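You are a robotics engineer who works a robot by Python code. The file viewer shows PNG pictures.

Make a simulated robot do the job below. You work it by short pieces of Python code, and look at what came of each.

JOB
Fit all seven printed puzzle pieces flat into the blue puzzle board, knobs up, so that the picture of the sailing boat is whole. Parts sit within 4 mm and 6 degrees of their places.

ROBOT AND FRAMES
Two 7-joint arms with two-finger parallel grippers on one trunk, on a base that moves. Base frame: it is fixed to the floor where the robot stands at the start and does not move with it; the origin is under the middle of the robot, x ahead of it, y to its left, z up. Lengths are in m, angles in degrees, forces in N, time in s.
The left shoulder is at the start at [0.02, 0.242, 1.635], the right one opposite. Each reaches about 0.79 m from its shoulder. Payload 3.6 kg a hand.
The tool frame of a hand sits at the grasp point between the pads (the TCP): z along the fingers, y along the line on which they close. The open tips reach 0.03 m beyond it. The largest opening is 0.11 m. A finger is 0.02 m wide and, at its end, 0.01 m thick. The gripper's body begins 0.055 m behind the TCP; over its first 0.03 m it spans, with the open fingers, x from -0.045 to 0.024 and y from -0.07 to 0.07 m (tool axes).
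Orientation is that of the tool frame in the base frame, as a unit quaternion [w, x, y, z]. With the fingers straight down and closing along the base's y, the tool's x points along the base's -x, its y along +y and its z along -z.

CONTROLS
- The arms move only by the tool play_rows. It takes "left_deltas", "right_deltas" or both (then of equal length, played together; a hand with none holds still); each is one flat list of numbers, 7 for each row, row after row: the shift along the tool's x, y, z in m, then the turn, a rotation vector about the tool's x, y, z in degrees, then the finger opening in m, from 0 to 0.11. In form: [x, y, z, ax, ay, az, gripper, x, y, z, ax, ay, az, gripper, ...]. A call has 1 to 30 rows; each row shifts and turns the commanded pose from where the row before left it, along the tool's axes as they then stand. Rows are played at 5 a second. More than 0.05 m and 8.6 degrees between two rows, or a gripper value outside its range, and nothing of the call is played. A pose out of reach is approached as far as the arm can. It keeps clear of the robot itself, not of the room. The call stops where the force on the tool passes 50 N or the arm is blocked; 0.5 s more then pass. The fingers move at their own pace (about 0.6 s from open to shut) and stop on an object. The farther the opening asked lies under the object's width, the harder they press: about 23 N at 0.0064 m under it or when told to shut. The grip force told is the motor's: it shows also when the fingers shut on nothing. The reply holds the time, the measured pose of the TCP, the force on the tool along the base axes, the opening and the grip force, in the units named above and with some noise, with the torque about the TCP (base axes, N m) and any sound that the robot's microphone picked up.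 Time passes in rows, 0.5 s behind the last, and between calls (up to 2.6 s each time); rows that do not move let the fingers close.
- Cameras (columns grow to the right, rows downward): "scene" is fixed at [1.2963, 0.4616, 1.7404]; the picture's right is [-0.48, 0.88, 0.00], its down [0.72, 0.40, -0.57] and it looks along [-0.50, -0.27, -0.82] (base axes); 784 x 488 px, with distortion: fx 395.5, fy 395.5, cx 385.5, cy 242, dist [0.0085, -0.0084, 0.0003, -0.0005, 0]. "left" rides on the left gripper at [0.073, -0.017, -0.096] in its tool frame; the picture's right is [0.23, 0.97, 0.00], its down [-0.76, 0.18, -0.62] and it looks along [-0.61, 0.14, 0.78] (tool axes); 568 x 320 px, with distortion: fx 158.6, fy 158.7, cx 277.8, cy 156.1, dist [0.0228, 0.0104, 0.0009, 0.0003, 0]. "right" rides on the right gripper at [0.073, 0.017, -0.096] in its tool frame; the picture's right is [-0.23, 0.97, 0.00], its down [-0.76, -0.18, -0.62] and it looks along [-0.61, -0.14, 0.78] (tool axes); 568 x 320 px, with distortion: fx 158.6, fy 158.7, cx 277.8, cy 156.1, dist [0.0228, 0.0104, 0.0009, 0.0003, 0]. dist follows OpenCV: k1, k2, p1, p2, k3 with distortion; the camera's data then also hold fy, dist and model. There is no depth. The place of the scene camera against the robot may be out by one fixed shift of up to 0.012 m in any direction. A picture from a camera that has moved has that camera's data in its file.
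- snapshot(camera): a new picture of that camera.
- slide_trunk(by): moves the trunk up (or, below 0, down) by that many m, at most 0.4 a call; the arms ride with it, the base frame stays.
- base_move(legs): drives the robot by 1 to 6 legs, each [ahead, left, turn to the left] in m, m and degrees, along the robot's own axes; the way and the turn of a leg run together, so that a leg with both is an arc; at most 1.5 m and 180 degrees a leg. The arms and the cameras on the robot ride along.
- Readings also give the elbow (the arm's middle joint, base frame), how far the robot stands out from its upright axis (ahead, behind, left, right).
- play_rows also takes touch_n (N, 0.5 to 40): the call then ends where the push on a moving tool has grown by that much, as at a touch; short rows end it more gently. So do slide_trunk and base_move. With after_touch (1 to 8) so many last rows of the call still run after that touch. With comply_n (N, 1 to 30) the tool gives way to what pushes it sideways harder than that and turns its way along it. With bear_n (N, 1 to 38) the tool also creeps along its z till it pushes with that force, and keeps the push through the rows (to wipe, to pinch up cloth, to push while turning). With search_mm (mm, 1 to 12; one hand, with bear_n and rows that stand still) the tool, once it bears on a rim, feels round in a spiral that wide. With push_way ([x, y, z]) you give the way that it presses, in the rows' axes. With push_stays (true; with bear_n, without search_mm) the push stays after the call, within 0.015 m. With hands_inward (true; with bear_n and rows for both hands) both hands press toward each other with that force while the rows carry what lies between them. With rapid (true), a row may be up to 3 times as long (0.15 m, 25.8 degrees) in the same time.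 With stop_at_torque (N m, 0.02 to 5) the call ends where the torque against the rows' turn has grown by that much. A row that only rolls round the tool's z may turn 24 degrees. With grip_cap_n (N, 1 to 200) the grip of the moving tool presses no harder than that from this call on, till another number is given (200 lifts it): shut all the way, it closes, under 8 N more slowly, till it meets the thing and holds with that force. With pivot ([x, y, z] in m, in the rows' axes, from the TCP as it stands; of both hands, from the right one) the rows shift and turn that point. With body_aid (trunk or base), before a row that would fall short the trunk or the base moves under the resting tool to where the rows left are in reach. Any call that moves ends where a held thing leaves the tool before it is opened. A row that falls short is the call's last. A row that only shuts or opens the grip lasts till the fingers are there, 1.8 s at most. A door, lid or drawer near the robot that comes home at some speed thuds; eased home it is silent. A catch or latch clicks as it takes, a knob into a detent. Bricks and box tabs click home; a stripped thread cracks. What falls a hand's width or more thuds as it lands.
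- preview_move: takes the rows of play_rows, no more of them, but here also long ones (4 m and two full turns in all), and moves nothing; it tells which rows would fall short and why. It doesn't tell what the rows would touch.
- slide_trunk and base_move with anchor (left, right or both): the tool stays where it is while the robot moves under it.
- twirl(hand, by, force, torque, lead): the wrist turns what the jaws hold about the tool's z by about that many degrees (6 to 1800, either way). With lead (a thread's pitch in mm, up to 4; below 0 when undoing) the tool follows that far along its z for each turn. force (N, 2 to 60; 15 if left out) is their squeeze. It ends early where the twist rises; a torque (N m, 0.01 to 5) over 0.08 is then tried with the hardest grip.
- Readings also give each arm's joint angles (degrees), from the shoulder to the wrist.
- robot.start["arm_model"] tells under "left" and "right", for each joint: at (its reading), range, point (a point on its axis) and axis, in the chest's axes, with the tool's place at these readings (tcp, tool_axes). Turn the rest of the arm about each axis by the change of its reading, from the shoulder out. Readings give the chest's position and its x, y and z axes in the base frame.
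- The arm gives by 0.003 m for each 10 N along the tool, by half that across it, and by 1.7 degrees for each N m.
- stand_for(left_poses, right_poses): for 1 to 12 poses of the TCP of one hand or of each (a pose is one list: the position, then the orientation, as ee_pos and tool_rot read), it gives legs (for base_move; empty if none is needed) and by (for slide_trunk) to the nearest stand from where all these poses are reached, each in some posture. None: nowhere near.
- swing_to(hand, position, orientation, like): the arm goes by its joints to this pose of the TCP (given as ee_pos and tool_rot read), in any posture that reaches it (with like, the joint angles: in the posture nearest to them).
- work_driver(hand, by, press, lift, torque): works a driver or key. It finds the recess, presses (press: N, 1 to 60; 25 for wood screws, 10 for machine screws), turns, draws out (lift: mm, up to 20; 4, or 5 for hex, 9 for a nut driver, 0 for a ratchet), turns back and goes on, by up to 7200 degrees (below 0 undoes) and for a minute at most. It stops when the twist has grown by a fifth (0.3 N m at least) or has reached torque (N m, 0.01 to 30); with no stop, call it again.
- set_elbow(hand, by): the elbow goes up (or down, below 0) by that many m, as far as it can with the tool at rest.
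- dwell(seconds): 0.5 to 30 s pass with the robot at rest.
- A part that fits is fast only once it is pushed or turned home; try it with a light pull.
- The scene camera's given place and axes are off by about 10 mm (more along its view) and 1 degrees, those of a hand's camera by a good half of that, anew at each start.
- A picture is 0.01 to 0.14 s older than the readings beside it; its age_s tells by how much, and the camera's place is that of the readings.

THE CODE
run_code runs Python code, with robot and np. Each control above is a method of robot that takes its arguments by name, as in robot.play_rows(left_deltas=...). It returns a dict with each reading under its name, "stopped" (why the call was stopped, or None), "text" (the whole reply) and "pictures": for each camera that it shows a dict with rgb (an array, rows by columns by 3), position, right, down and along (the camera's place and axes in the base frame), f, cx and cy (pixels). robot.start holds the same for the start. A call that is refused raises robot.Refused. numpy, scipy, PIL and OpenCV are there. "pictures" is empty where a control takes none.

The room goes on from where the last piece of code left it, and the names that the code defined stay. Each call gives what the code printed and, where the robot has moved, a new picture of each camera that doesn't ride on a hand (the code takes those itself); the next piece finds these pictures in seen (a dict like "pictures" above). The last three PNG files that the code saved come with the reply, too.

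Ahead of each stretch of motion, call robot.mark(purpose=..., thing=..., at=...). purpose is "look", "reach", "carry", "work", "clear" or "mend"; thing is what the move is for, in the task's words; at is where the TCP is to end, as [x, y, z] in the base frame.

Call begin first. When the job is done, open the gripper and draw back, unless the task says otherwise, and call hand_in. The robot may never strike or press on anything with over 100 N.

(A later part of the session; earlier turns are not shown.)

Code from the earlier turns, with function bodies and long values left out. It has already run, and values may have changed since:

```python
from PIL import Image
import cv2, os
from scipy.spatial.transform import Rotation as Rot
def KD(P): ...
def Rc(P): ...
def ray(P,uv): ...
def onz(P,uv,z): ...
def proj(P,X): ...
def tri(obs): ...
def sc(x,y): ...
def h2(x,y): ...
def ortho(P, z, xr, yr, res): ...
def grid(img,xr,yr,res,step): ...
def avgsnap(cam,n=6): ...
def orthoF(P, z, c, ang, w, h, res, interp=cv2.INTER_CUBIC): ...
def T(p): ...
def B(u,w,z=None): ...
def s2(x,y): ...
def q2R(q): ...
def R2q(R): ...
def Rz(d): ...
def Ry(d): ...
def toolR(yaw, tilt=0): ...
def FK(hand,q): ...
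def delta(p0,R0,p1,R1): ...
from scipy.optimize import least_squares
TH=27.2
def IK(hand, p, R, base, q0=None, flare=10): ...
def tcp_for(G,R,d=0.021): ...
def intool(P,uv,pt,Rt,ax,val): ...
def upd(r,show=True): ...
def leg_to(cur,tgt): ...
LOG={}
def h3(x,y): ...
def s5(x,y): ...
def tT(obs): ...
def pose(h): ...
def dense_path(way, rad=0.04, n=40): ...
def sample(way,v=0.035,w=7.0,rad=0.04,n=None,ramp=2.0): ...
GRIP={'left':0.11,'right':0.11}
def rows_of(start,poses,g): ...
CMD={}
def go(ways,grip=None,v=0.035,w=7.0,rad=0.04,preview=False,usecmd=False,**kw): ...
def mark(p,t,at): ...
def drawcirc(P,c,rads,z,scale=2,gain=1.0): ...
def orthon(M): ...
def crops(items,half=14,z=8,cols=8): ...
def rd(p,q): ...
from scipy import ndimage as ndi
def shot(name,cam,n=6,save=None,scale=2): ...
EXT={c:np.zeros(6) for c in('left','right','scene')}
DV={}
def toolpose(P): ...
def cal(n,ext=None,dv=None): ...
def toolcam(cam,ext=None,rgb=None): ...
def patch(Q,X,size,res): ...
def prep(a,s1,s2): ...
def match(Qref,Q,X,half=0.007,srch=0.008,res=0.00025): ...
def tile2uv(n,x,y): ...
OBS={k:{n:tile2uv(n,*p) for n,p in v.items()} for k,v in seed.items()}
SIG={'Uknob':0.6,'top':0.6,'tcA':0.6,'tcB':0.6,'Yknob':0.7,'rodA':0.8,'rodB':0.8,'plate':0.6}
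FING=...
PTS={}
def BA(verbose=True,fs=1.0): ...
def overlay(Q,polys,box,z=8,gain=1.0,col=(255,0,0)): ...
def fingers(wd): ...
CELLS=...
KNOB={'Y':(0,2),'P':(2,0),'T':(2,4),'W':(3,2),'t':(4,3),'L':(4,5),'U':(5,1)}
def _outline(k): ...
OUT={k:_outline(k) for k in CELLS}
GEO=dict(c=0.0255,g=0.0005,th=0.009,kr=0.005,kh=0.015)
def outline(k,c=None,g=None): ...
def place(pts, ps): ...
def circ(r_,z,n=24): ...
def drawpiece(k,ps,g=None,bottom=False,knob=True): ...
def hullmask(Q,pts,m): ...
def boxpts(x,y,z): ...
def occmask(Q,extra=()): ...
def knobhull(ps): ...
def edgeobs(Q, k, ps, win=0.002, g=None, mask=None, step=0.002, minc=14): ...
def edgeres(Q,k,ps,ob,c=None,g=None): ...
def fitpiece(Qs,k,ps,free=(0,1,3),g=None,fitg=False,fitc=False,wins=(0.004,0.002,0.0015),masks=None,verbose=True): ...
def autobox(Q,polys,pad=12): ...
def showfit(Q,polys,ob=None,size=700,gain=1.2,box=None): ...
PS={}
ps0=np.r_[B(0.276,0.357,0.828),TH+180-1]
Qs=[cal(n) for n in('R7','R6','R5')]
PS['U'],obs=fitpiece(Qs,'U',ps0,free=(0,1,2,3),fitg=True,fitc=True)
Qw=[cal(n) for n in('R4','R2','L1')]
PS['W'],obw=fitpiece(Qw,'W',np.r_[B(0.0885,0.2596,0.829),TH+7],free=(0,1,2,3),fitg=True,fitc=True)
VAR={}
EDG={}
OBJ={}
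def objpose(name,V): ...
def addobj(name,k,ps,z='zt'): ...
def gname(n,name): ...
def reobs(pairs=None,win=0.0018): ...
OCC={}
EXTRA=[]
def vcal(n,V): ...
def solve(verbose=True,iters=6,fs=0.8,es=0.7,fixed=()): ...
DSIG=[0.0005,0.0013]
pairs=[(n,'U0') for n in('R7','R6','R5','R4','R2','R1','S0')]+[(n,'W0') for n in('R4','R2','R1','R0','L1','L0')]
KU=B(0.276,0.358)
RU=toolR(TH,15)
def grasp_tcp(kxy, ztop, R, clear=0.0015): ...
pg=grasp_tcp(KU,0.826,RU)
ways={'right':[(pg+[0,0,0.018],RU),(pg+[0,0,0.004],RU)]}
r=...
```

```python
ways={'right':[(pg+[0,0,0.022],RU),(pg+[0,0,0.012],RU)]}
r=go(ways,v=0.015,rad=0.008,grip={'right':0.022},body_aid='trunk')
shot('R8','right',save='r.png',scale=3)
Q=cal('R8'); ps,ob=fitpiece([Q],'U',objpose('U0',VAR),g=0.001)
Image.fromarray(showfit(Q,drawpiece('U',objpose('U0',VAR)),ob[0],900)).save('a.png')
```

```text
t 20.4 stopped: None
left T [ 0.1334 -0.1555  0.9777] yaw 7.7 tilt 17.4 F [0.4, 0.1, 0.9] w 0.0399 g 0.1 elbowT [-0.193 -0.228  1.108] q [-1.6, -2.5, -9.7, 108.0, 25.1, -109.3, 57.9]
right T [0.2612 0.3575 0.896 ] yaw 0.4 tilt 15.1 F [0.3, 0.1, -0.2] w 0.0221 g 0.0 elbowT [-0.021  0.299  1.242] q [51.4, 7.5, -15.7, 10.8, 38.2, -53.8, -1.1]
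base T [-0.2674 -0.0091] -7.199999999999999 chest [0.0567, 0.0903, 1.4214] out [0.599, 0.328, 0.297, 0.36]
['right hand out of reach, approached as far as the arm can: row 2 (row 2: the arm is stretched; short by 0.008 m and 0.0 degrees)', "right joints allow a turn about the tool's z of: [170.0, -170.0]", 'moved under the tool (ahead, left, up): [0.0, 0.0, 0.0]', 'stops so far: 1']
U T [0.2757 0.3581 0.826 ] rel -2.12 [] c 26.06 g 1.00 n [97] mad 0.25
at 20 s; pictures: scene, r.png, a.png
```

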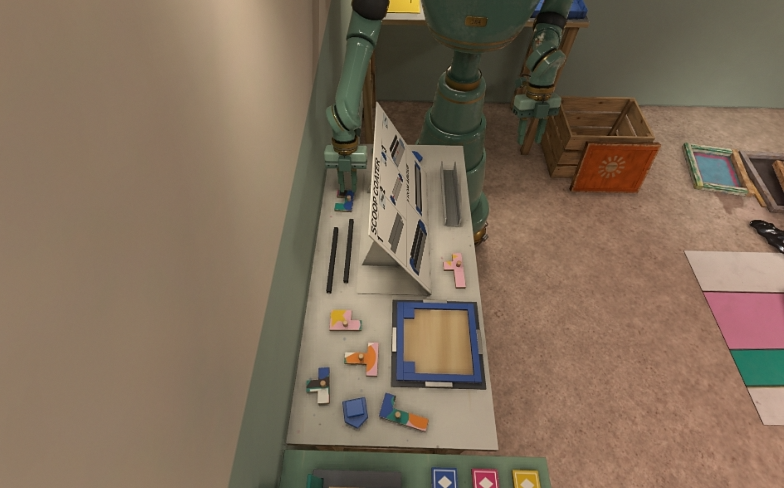

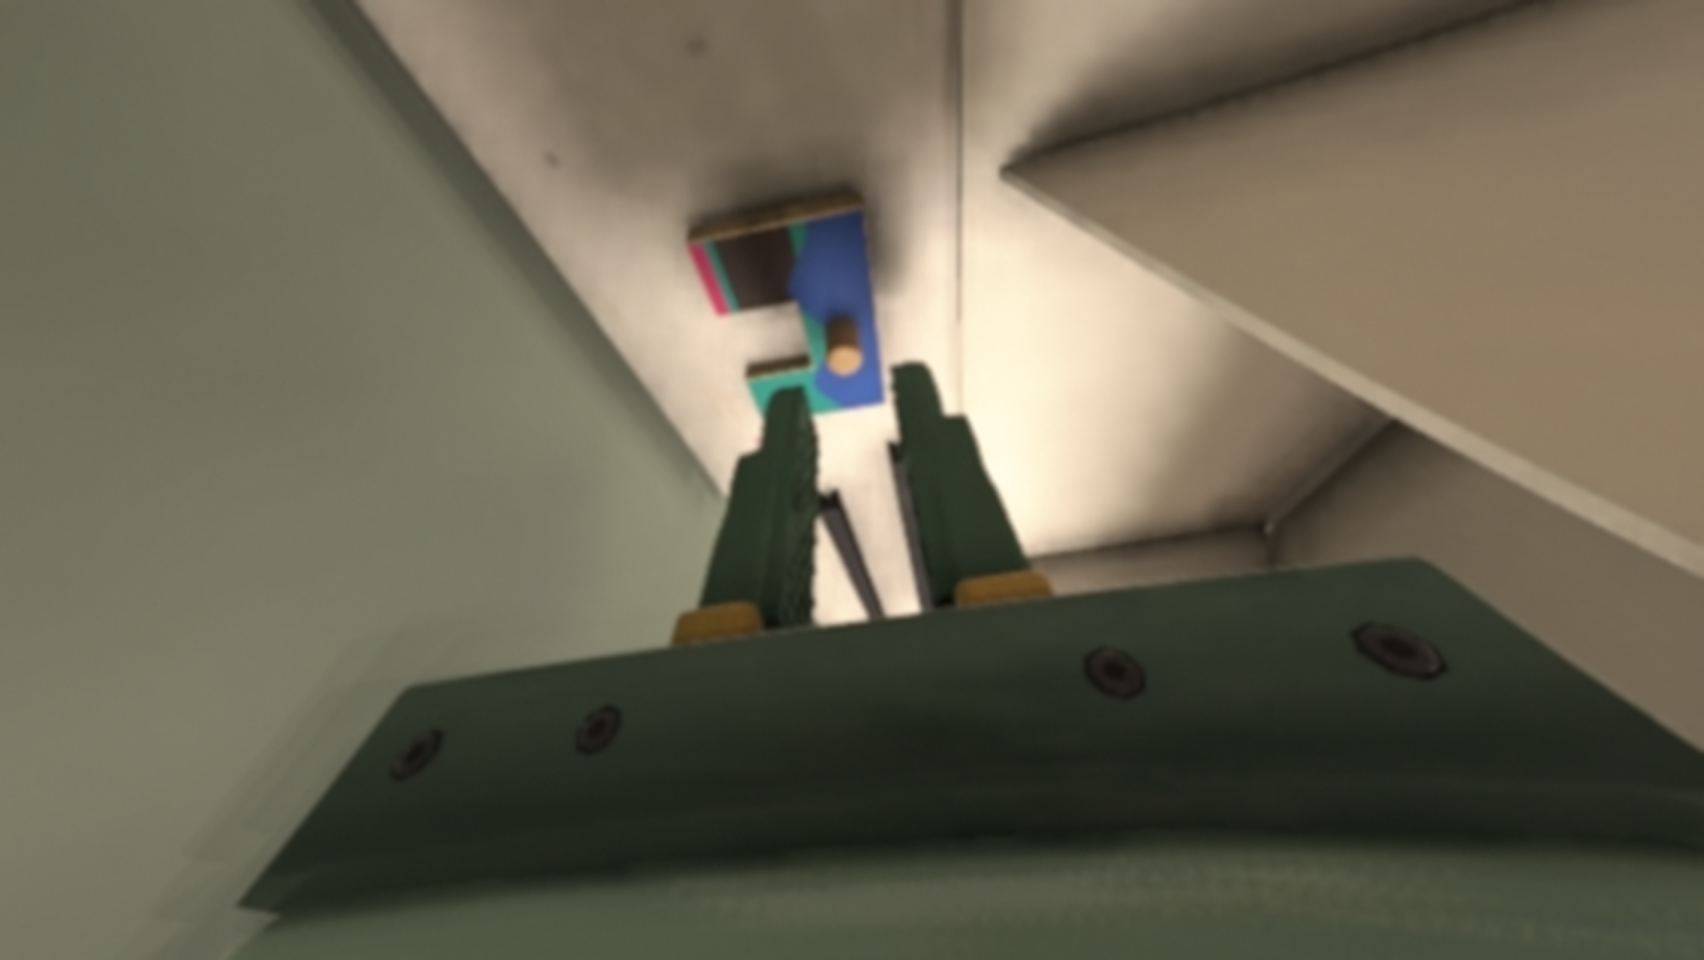

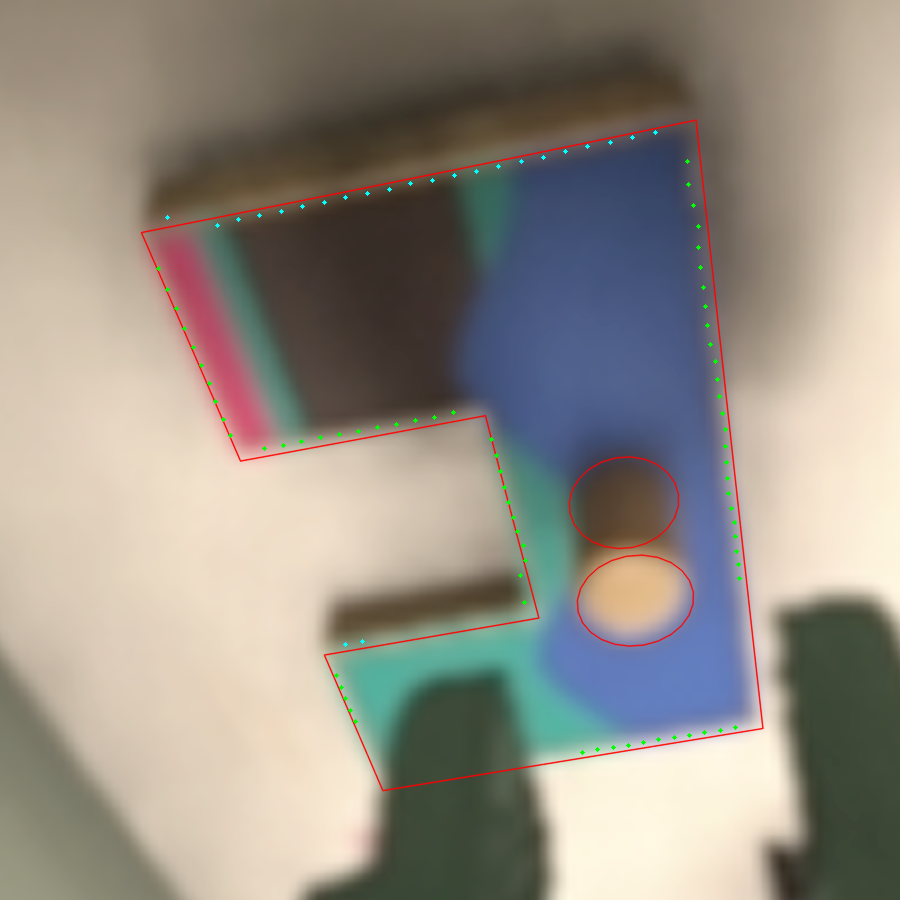

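```python
for a_ in(-15,-30,-60,-90,-120,30,90,150,200):
    print(a_,robot.preview_move(left_deltas=[0,0,0,0,0,a_,0.04])['text'][:330])
p,R=pose('left')
for d in([0,0,.03],[0,0,.1],[.05,0,.1],[.1,0,0],[0,.1,0.05],[-.05,0,0]):
    print(d,robot.preview_move(left_deltas=delta(p,R,p+Rz(20)@d,R)+[0.04])['text'][:330])
```

```text
-15 every row is in reach
-30 every row is in reach
-60 every row is in reach
-90 every row is in reach
-120 left hand would fall short: row 1 (row 1: the arm would meet the robot's body; short by 0.0 m and 4.0 degrees; another posture of the arm reaches the last pose; with body_aid the robot looks for a place from which the rows are in reach)
30 every row is in reach
90 every row is in reach
150 every row is in reach
200 every row is in reach
[0, 0, 0.03] every row is in reach
[0, 0, 0.1] every row is in reach
[0.05, 0, 0.1] every row is in reach
[0.1, 0, 0] every row is in reach
[0, 0.1, 0.05] every row is in reach
[-0.05, 0, 0] every row is in reach
at 20 s; pictures: scene
```

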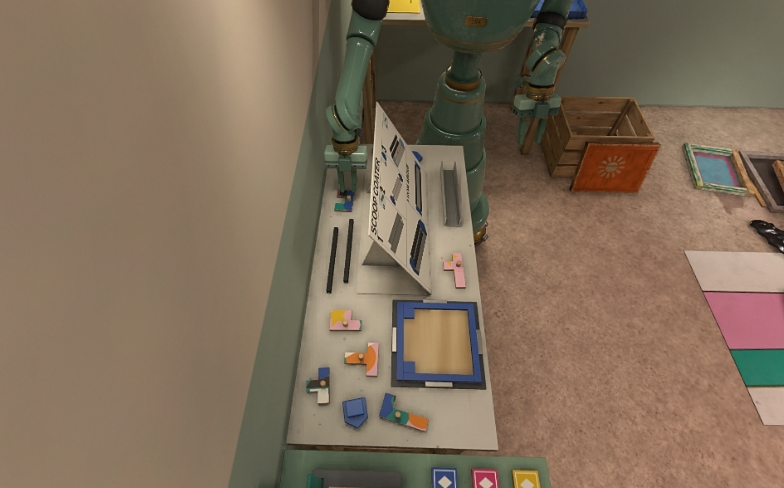

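```python
mark('mend','right arm stretched short of the U-shaped piece',pg+[0,0,0.108])
r=go({'right':[(pg+[0,0,0.108],RU)]},v=0.03)
mark('reach','U-shaped puzzle piece',pg)
r=upd(robot.slide_trunk(by=-0.092))
shot('R8','right',save='r.png',scale=3)
Q=cal('R8'); ps,ob=fitpiece([Q],'U',objpose('U0',VAR),g=0.001)
Image.fromarray(showfit(Q,drawpiece('U',objpose('U0',VAR)),ob[0],900)).save('a.png')
go({'right':[(pg-[0,0,0.004],RU)]},preview=True)
```

```text
t 21.9 stopped: None
left T [ 0.1334 -0.1555  0.9777] yaw 7.7 tilt 17.3 F [-0.8, 0.1, 0.4] w 0.0399 g 0.0 elbowT [-0.195 -0.23   1.107] q [-1.6, -2.5, -9.7, 108.0, 25.1, -109.4, 57.9]
right T [0.27   0.3565 0.9664] yaw -0.3 tilt 15.1 F [-0.1, -0.1, 1.2] w 0.0221 g 0.0 elbowT [-0.062  0.314  1.2  ] q [40.5, 11.2, -11.3, 47.1, 41.4, -83.5, 17.2]
base T [-0.2674 -0.0091] -7.199999999999999 chest [0.0568, 0.0902, 1.421] out [0.608, 0.328, 0.297, 0.36]
["right joints allow a turn about the tool's z of: [190.0, -200.0]", 'stops so far: 1']
t 23.6 stopped: None
left T [ 0.1338 -0.1557  0.8857] yaw 7.7 tilt 17.4 F [0.0, -0.5, 1.0] w 0.0399 g 0.1 elbowT [-0.195 -0.229  1.017] q [-1.8, -2.5, -9.9, 109.9, 24.7, -109.3, 57.9]
right T [0.2698 0.3573 0.8756] yaw -0.3 tilt 15.1 F [0.0, 0.5, -0.1] w 0.0221 g 0.1 elbowT [-0.061  0.306  1.096] q [38.7, 8.3, -3.2, 52.5, 36.4, -87.3, 15.5]
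base T [-0.2674 -0.0091] -7.199999999999999 chest [0.0664, 0.095, 1.3318] out [0.608, 0.328, 0.297, 0.359]
['stops so far: 1']
U T [0.2752 0.3578 0.826 ] rel -2.23 [] c 26.06 g 1.00 n [83] mad 0.27
2 rows every row is in reach
at 24 s; pictures: scene, r.png, a.png
```

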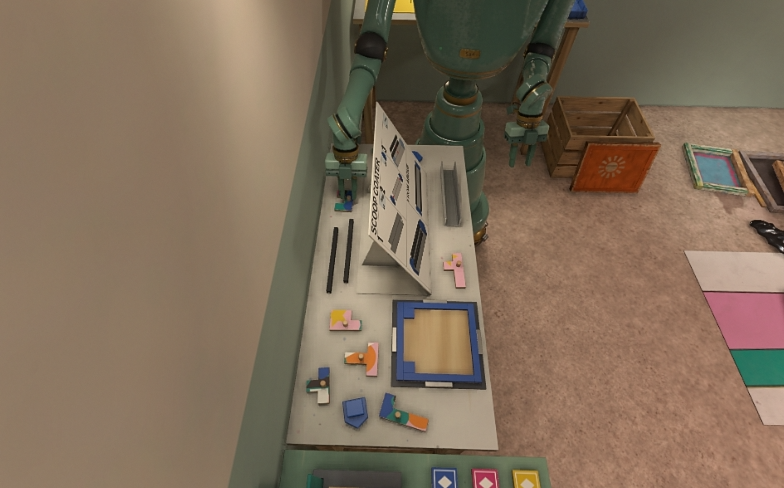

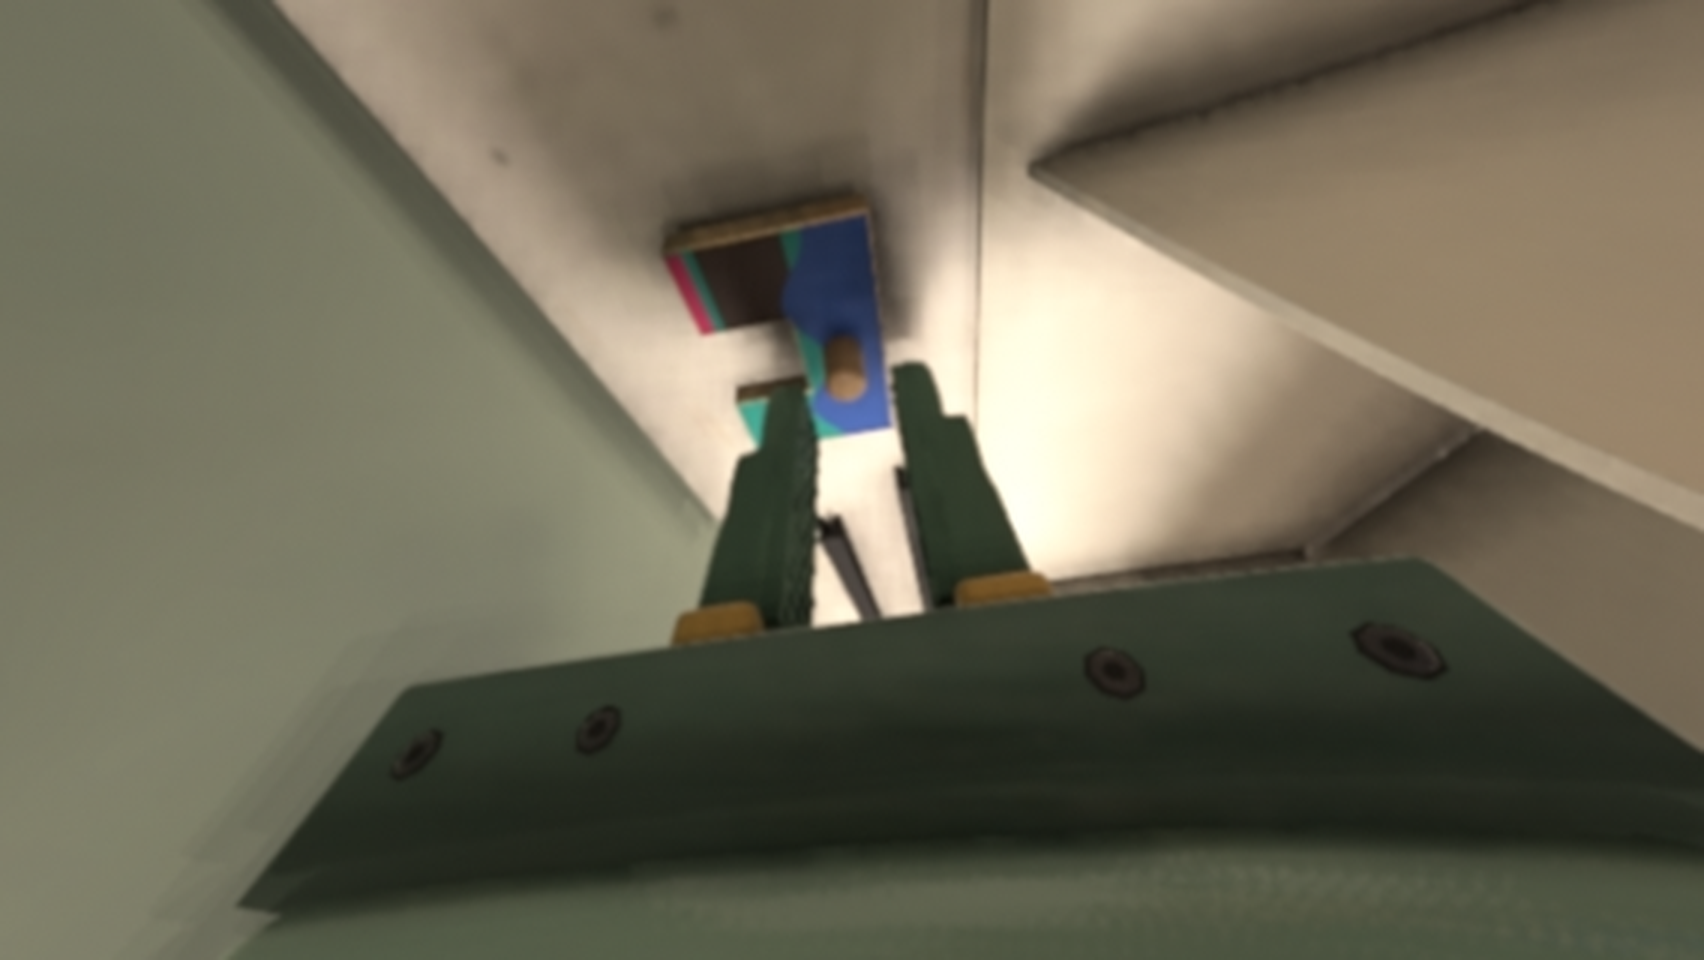

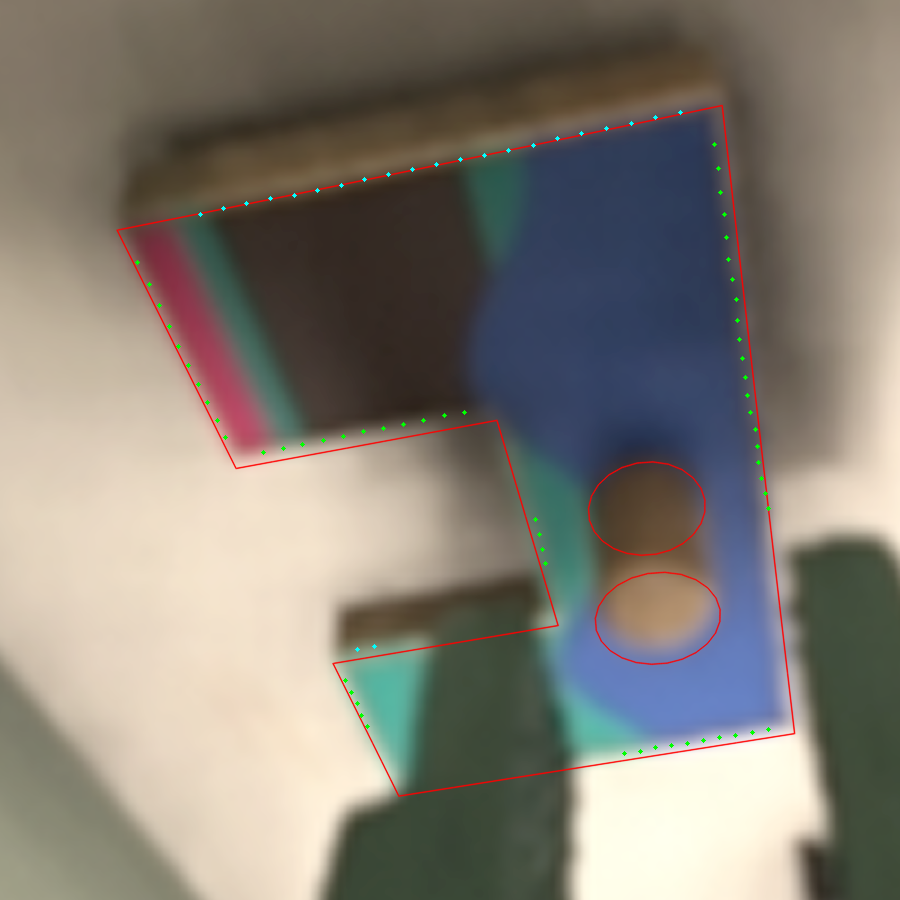

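```python
def lin(h,targets,g,start=None,**kw):
    s=start or pose(h); R=s[1]
    ps=[(np.array(t[0]),t[1]) if isinstance(t,tuple) else (np.array(t),R) for t in targets]
    r=robot.play_rows(**{h+'_deltas':rows_of(s,ps,g)},**kw); GRIP[h]=g[-1] if hasattr(g,'__len__') else g; CMD[h]=ps[-1]
    return upd(r)
pg=grasp_tcp(B(0.2757,0.358),0.826,RU)
zs=[0.871,0.866,0.863,0.861]+list(np.arange(0.860,0.8505,-0.001))
r=lin('right',[(np.r_[pg[:2],z],RU) for z in zs],0.0185,touch_n=2.5)
shot('R9','right',save='r.png',scale=3)
print(r['right_wrist_torque'])
```

```text
t 25.5 stopped: stopped in row 7 (right hand): the force on the tool changed by as much as was asked; the commanded pose now lies on the row's line, as far along as the tool got
left T [ 0.1332 -0.1563  0.8852] yaw 7.7 tilt 17.4 F [-0.1, 0.3, 1.1] w 0.0399 g 0.1 elbowT [-0.197 -0.23   1.016] q [-1.8, -2.5, -9.9, 109.9, 24.7, -109.2, 57.9]
right T [0.2708 0.359  0.8602] yaw -0.2 tilt 15.1 F [-0.2, 0.1, 1.2] w 0.0181 g 0.4 elbowT [-0.06   0.305  1.103] q [39.7, 8.5, -3.9, 47.8, 35.9, -82.9, 13.3]
base T [-0.2674 -0.0091] -7.199999999999999 chest [0.0668, 0.0951, 1.3317] out [0.608, 0.328, 0.297, 0.361]
["right joints allow a turn about the tool's z of: [200.0, -200.0]", 'stops so far: 1', "stopped in row 7 (right hand): the force on the tool changed by as much as was asked; the commanded pose now lies on the row's line, as far along as the tool got"]
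[-0.01, -0.03, -0.01]
at 26 s; pictures: scene, r.png
```

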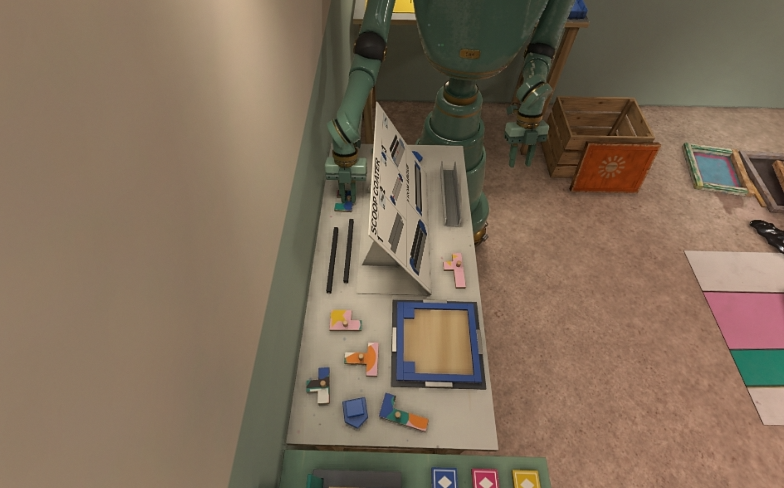

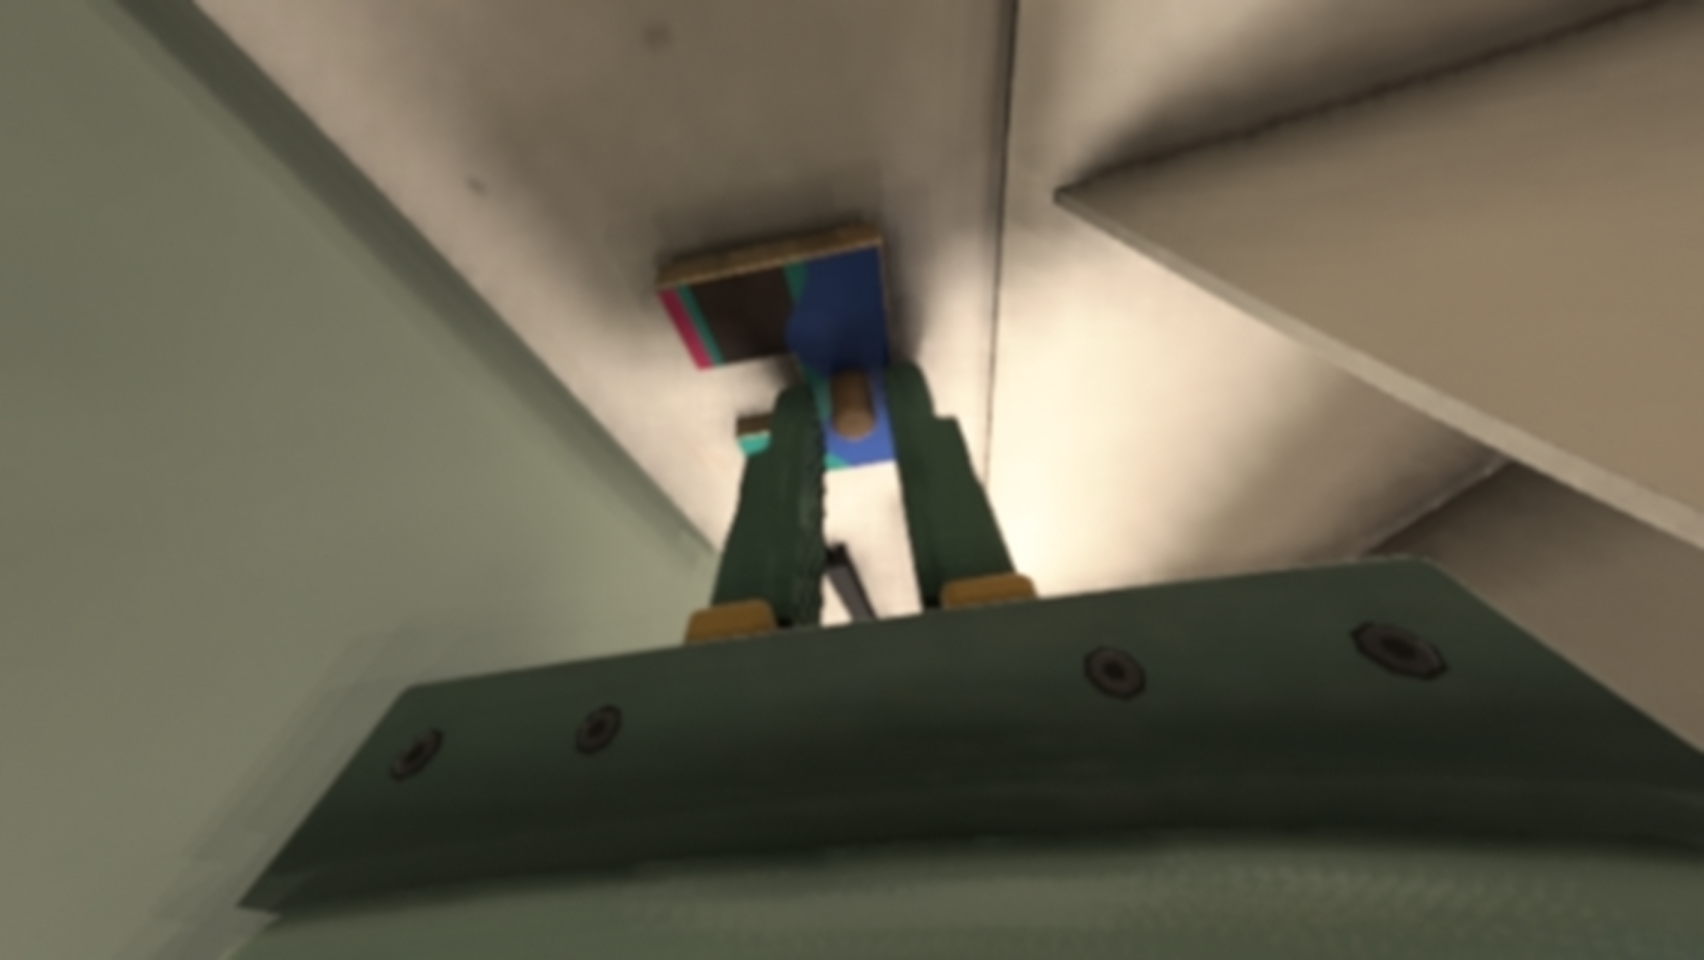

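```python
p,R=pose('right')
p1=p+[0,0,0.001]
r=lin('right',[p1,p1,p1],[0.0185,0.0,0.0])
shot('R10','right'); ZG={'U':r['right_ee_pos'][2]}
mark('carry','U-shaped puzzle piece',B(0.15,0.345,0.93))
if 0.006<r['right_width']<0.014:
    r=go({'right':[(B(0.268,0.357,0.90),RU),(B(0.24,0.354,0.92),RU),(B(0.15,0.345,0.93),RU)]},v=0.028,rad=0.02)
shot('R11','right',save='r.png',scale=3)
```

```text
t 26.6 stopped: None
left T [ 0.1333 -0.1563  0.8852] yaw 7.7 tilt 17.3 F [-0.4, -0.1, -0.7] w 0.0399 g 0.1 elbowT [-0.198 -0.227  1.016] q [-1.8, -2.5, -9.9, 109.9, 24.7, -109.2, 57.9]
right T [0.2707 0.3585 0.8612] yaw -0.2 tilt 14.9 F [1.3, 0.8, 0.0] w 0.0107 g 22.9 elbowT [-0.061  0.302  1.099] q [39.4, 8.5, -3.8, 48.5, 36.0, -83.4, 13.6]
base T [-0.2674 -0.0091] -7.199999999999999 chest [0.0669, 0.0951, 1.3317] out [0.608, 0.328, 0.297, 0.36]
['left_mean force: [-0.2, -0.18, 0.0]', 'right_mean force: [-0.22, -0.15, -0.03]', "right joints allow a turn about the tool's z of: [200.0, -200.0]", 'stops so far: 1']
t 28.7 stopped: None
left T [ 0.1333 -0.1563  0.8852] yaw 7.7 tilt 17.3 F [1.1, 0.0, 0.5] w 0.0399 g 0.2 elbowT [-0.195 -0.225  1.017] q [-1.8, -2.5, -9.9, 109.9, 24.7, -109.2, 57.9]
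right T [0.149  0.3439 0.9318] yaw 0.3 tilt 15.1 F [-0.5, -0.1, -0.8] w 0.0108 g 22.8 elbowT [-0.169  0.271  1.032] q [15.1, 4.2, 7.6, 99.6, 47.6, -120.7, 27.4]
base T [-0.2674 -0.0091] -7.199999999999999 chest [0.0668, 0.0951, 1.3317] out [0.486, 0.328, 0.297, 0.364]
["right joints allow a turn about the tool's z of: [50.0, -230.0]", 'stops so far: 1']
at 29 s; pictures: scene, r.png
```

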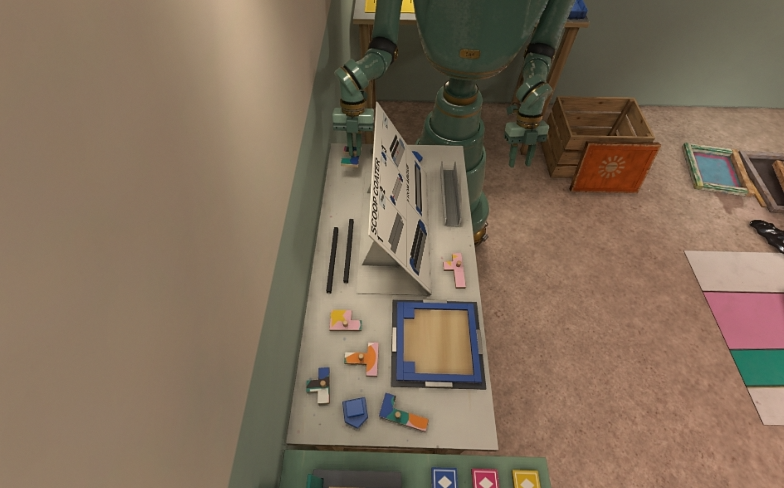

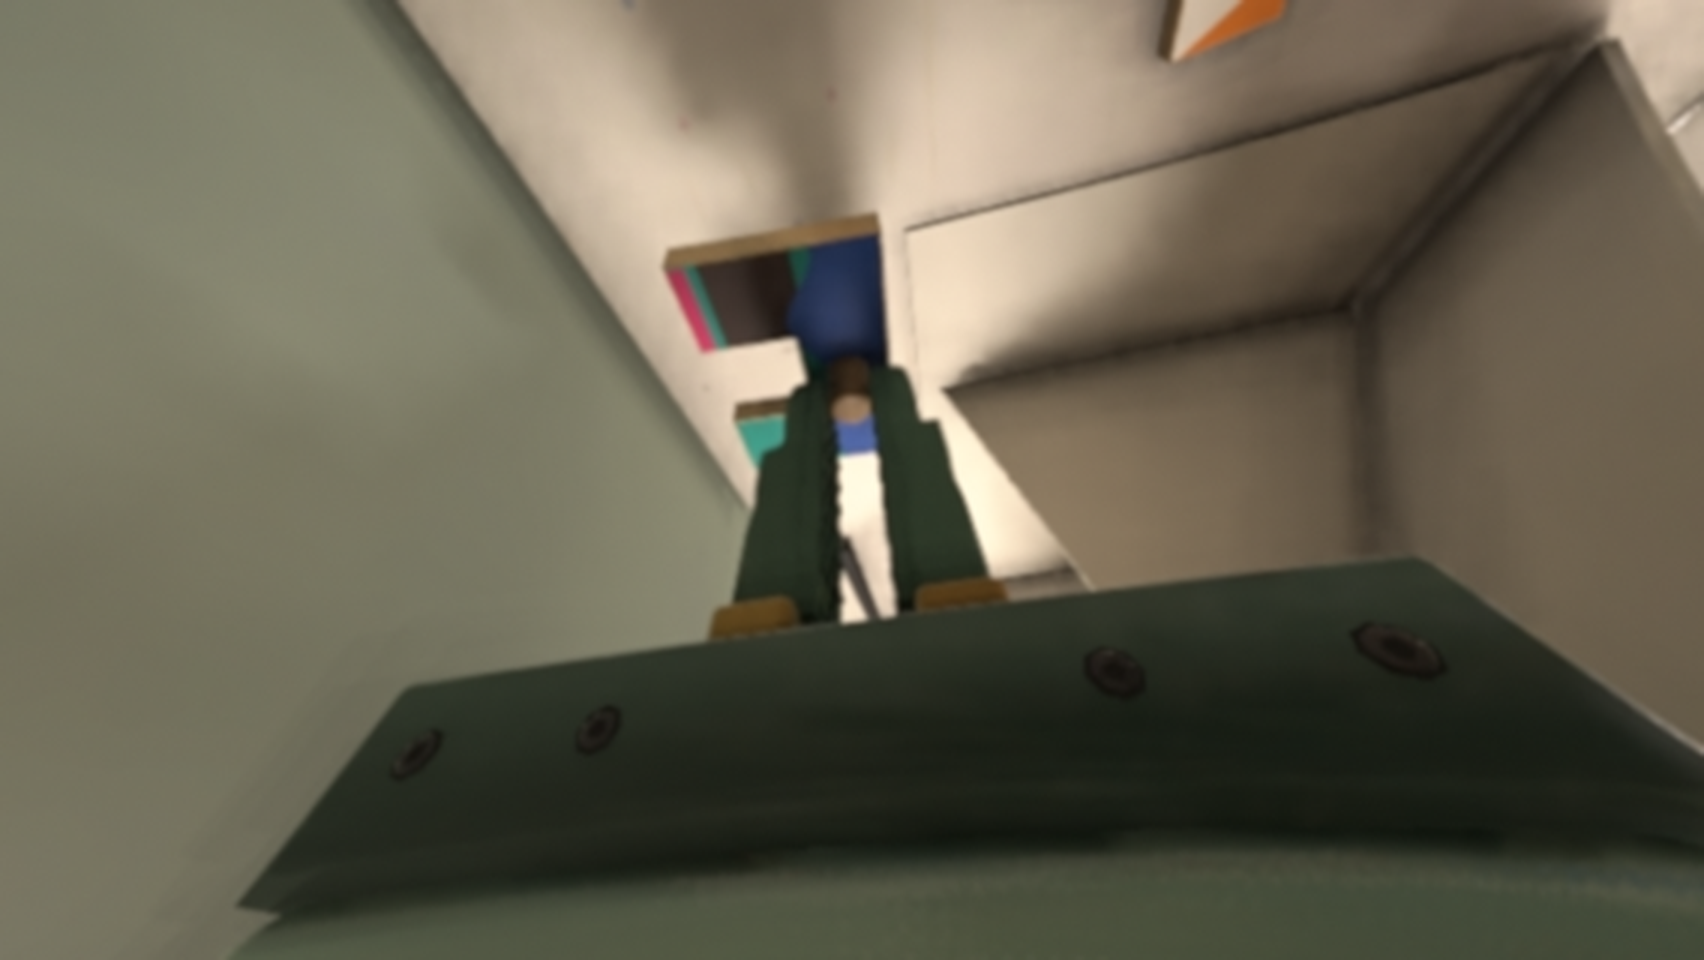

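```python
GEO.update(kr=0.0055,kh=0.015)
def inhand(n,k,ps0,free=(0,1,3),g=None,**kw):
    Q=cal(n); ps,ob=fitpiece([Q],k,ps0,free=free,g=g,**kw)
    M=Rz(ps[3])
    if len(ps)>4: M=Rot.from_rotvec(np.radians([ps[4],ps[5],0])).as_matrix()@M
    return ps,ob[0],(Q['R'].T@(ps[:3]-Q['p']),Q['R'].T@M),Q
def heldps(Q,H):
    p=Q['p']+Q['R']@H[0];M=Q['R']@H[1]; n=M[:,2]; ax=np.cross([0,0,1],n); s=np.linalg.norm(ax); rv=ax/(s+1e-12)*np.arcsin(s)
    M0=Rot.from_rotvec(rv).inv().as_matrix()@M
    return np.r_[p,np.degrees(np.arctan2(M0[1,0],M0[0,0])),np.degrees(rv[:2])]
tiles=[]
ps0=np.r_[objpose('U0',VAR),0,0]
ps,ob,H,Q=inhand('R9','U',ps0,g=0.001);print(H[0]);tiles.append(showfit(Q,drawpiece('U',ps,bottom=True),ob,box=(205,60,320,175),gain=1.6))
ps,ob,H,Q=inhand('R10','U',ps0,g=0.001);print(H[0]);tiles.append(showfit(Q,drawpiece('U',ps,bottom=True),ob,box=(205,60,320,175),gain=1.6))
p11=heldps(cal('R11'),H)
ps,ob,H1,Q=inhand('R11','U',p11,g=0.001,wins=(0.006,0.004,0.002,0.0015));print(H1[0]);tiles.append(showfit(Q,drawpiece('U',ps,bottom=True),ob,box=(205,60,320,175),gain=1.6))
ps,ob,H2,Q=inhand('R11','U',ps,free=(0,1,2,3,4,5),g=0.001);print(H2[0]);tiles.append(showfit(Q,drawpiece('U',ps,bottom=True),ob,box=(205,60,320,175),gain=1.6))
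Image.fromarray(np.vstack([np.hstack(tiles[:2]),np.hstack(tiles[2:])])).save('a.png')
```

```text
U T [0.2757 0.3581 0.826 ] rel -2.40 [0. 0.] c 26.06 g 1.00 n [57] mad 0.15
[0.0044 0.0003 0.0341]
U T [0.2765 0.358  0.826 ] rel -2.83 [0. 0.] c 26.06 g 1.00 n [62] mad 0.14
[ 0.0034 -0.0003  0.0351]
U T [0.1514 0.3441 0.896 ] rel -3.76 [-0.4046 -0.2924] c 26.06 g 1.00 n [51] mad 0.13
[ 0.0071 -0.0004  0.0341]
U T [0.1547 0.3439 0.8894] rel -3.81 [-0.2813  0.289 ] c 26.06 g 1.00 n [78] mad 0.08
[ 0.0056 -0.0001  0.0413]
at 29 s; pictures: a.png
```

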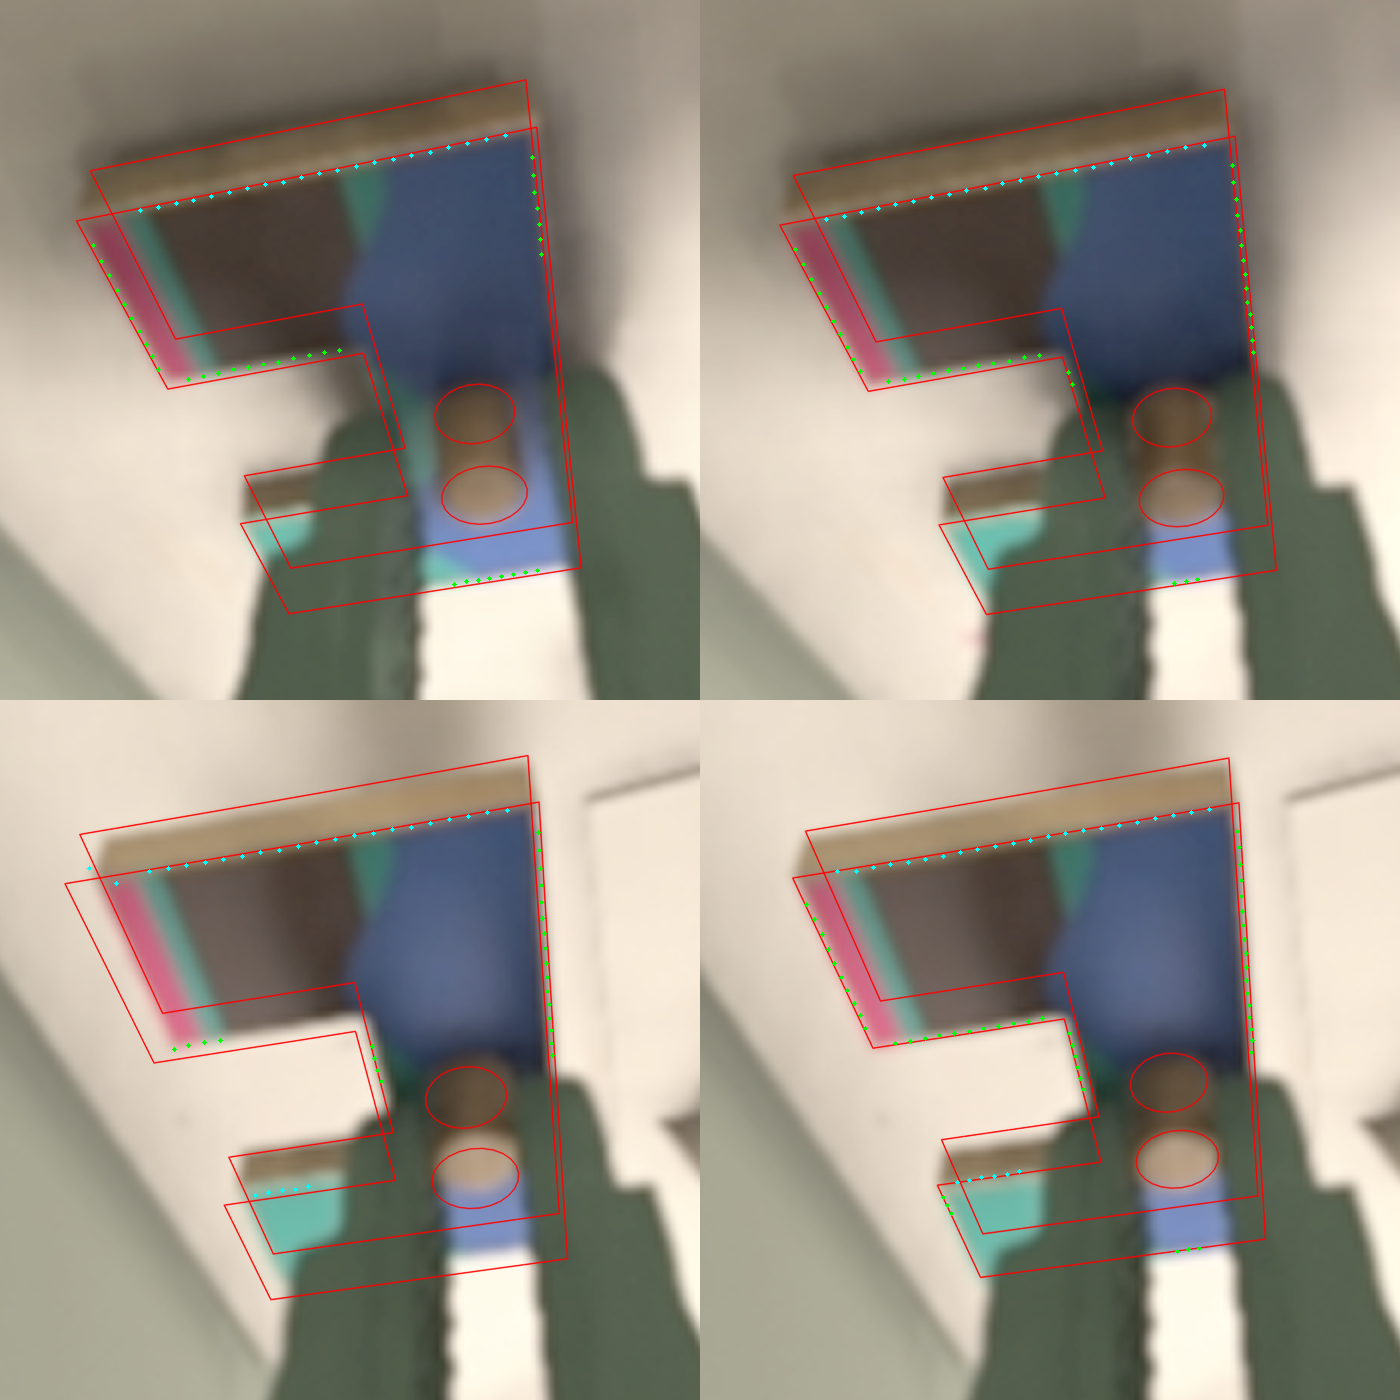

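```python
shot('R12','right',n=8)
ps,ob,H3,Q=inhand('R12','U',heldps(cal('R12'),H2),free=(0,1,2,3,4,5),g=0.001);print(H3[0])
print(np.abs(LOG['R12']['rgb'].astype(int)-LOG['R11']['rgb']).max(), LOG['R12']['position'],LOG['R11']['position'])
S=shot('S12','scene')
t1=overlay(cal('R10'),[],(255,105,315,160),12,1.8);t2=overlay(cal('R12'),[],(255,105,315,160),12,1.8)
Image.fromarray(np.hstack([t1,t2])).save('a.png')
Image.fromarray(overlay(S,[],(325,115,385,180),16,1.5)).save('b.png')
```

```text
U T [0.1547 0.3439 0.8893] rel -3.86 [-0.4108  0.3208] c 26.06 g 1.00 n [78] mad 0.09
[ 0.0056 -0.0001  0.0414]
11 [ 0.4886 -0.0652  1.003 ] [ 0.4886 -0.0652  1.003 ]
at 29 s; pictures: a.png, b.png
```

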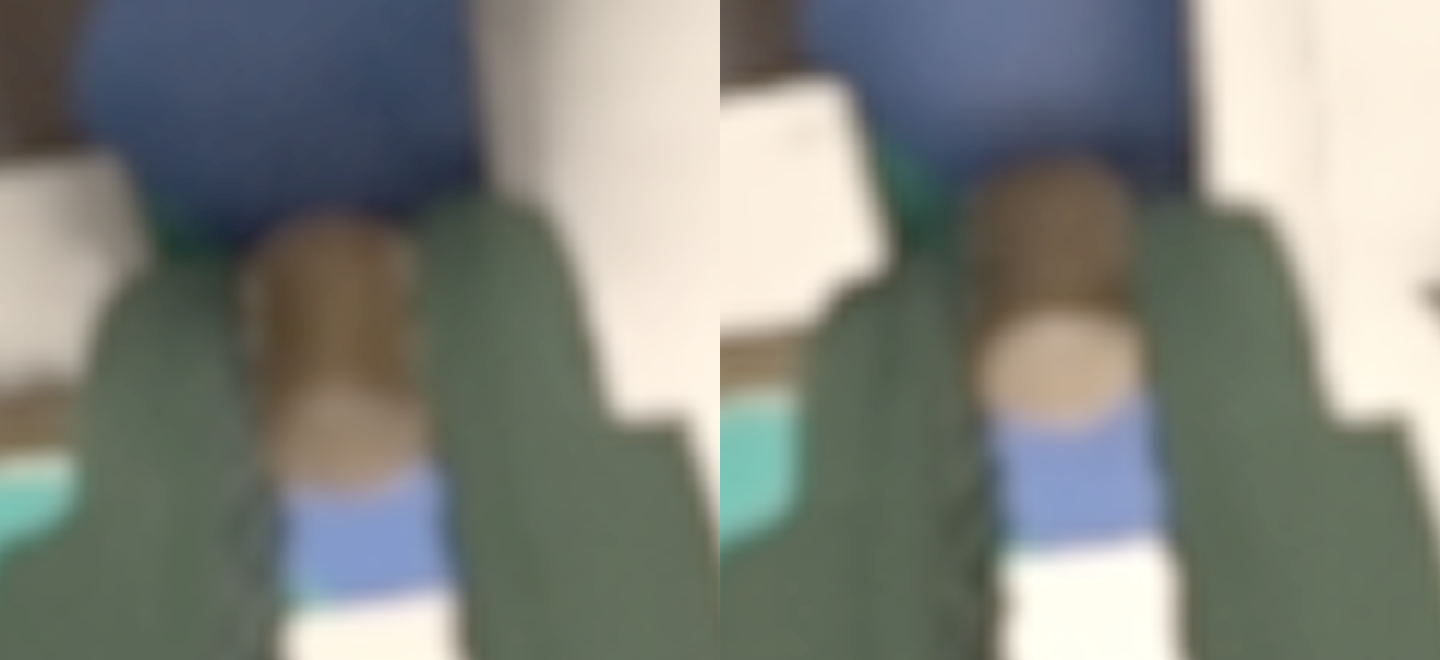

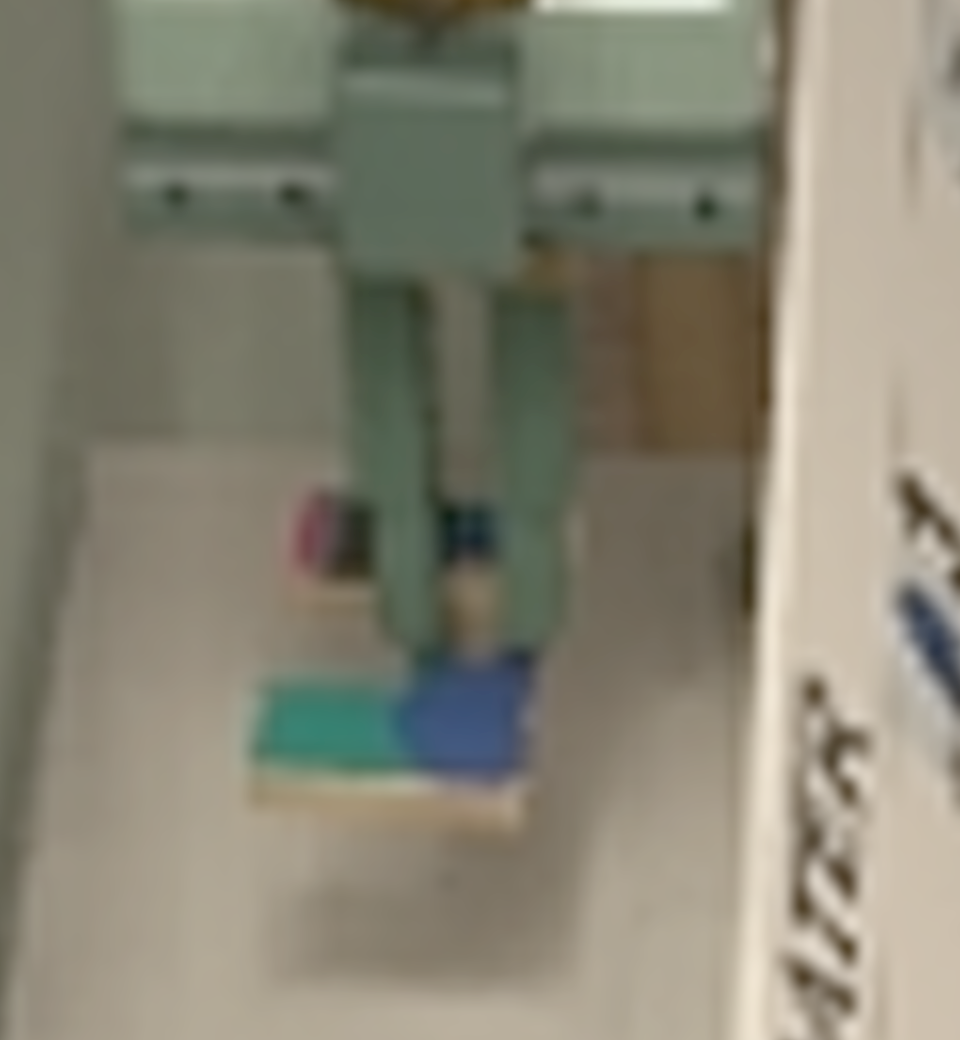

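```python
p,R=pose('right')
mark('mend','U-shaped puzzle piece that slid in the fingers',p-[0,0,0.056])
r=go({'right':[(p-[0,0,0.056],RU)]},v=0.022)
shot('R13','right',n=8)
ps,ob,H4,Q=inhand('R13','U',heldps(cal('R13'),H3),free=(0,1,2,3,4,5),g=0.001,wins=(0.005,0.003,0.002,0.0015));print(H4[0])
ts=[overlay(cal(n),[],(205,60,345,240),4.2,1.6) for n in('R10','R12','R13')]
Image.fromarray(np.hstack(ts)).save('a.png')
for a_,b_ in(('R10','R12'),('R12','R13'),('R9','R10')):
    for box in((355,210,390,240),(180,228,215,258),(300,185,345,210)):
        A=LOG[a_]['rgb'][box[1]:box[3],box[0]:box[2]].mean(2).astype(np.float32);Bm=LOG[b_]['rgb'][box[1]:box[3],box[0]:box[2]].mean(2).astype(np.float32)
        try:
            _,Wm=cv2.findTransformECC(A,Bm,np.eye(2,3,dtype=np.float32),cv2.MOTION_TRANSLATION);print(a_,b_,box,Wm[:,2])
        except Exception as e: print('x')
```

```text
t 30.2 stopped: None
left T [ 0.1333 -0.1563  0.8851] yaw 7.7 tilt 17.3 F [0.9, -0.4, 0.2] w 0.0399 g 0.1 elbowT [-0.197 -0.227  1.018] q [-1.8, -2.5, -9.9, 109.9, 24.7, -109.2, 57.9]
right T [0.15   0.3436 0.8743] yaw -0.2 tilt 14.9 F [0.4, -0.1, 0.1] w 0.0108 g 23.0 elbowT [-0.182  0.285  1.03 ] q [13.0, 6.9, 4.3, 90.7, 42.2, -104.8, 21.9]
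base T [-0.2674 -0.0091] -7.199999999999999 chest [0.0669, 0.0951, 1.3317] out [0.487, 0.328, 0.297, 0.364]
["right joints allow a turn about the tool's z of: [60.0, -220.0]", 'stops so far: 1']
U T [0.1556 0.3434 0.832 ] rel -4.66 [-0.7988  0.8641] c 26.06 g 1.00 n [78] mad 0.11
[ 0.0055 -0.0002  0.042 ]
R10 R12 (355, 210, 390, 240) [0.2817 0.3257]
R10 R12 (180, 228, 215, 258) [ 0.3935 -0.1237]
R10 R12 (300, 185, 345, 210) [-0.842  -1.3435]
R12 R13 (355, 210, 390, 240) [-0.1366 -0.5724]
R12 R13 (180, 228, 215, 258) [-0.0931  0.1472]
R12 R13 (300, 185, 345, 210) [0.3371 1.5647]
R9 R10 (355, 210, 390, 240) [-0.0242 -0.0256]
R9 R10 (180, 228, 215, 258) [0.0123 0.0165]
R9 R10 (300, 185, 345, 210) [-9.1017  1.4599]
at 30 s; pictures: scene, a.png
```

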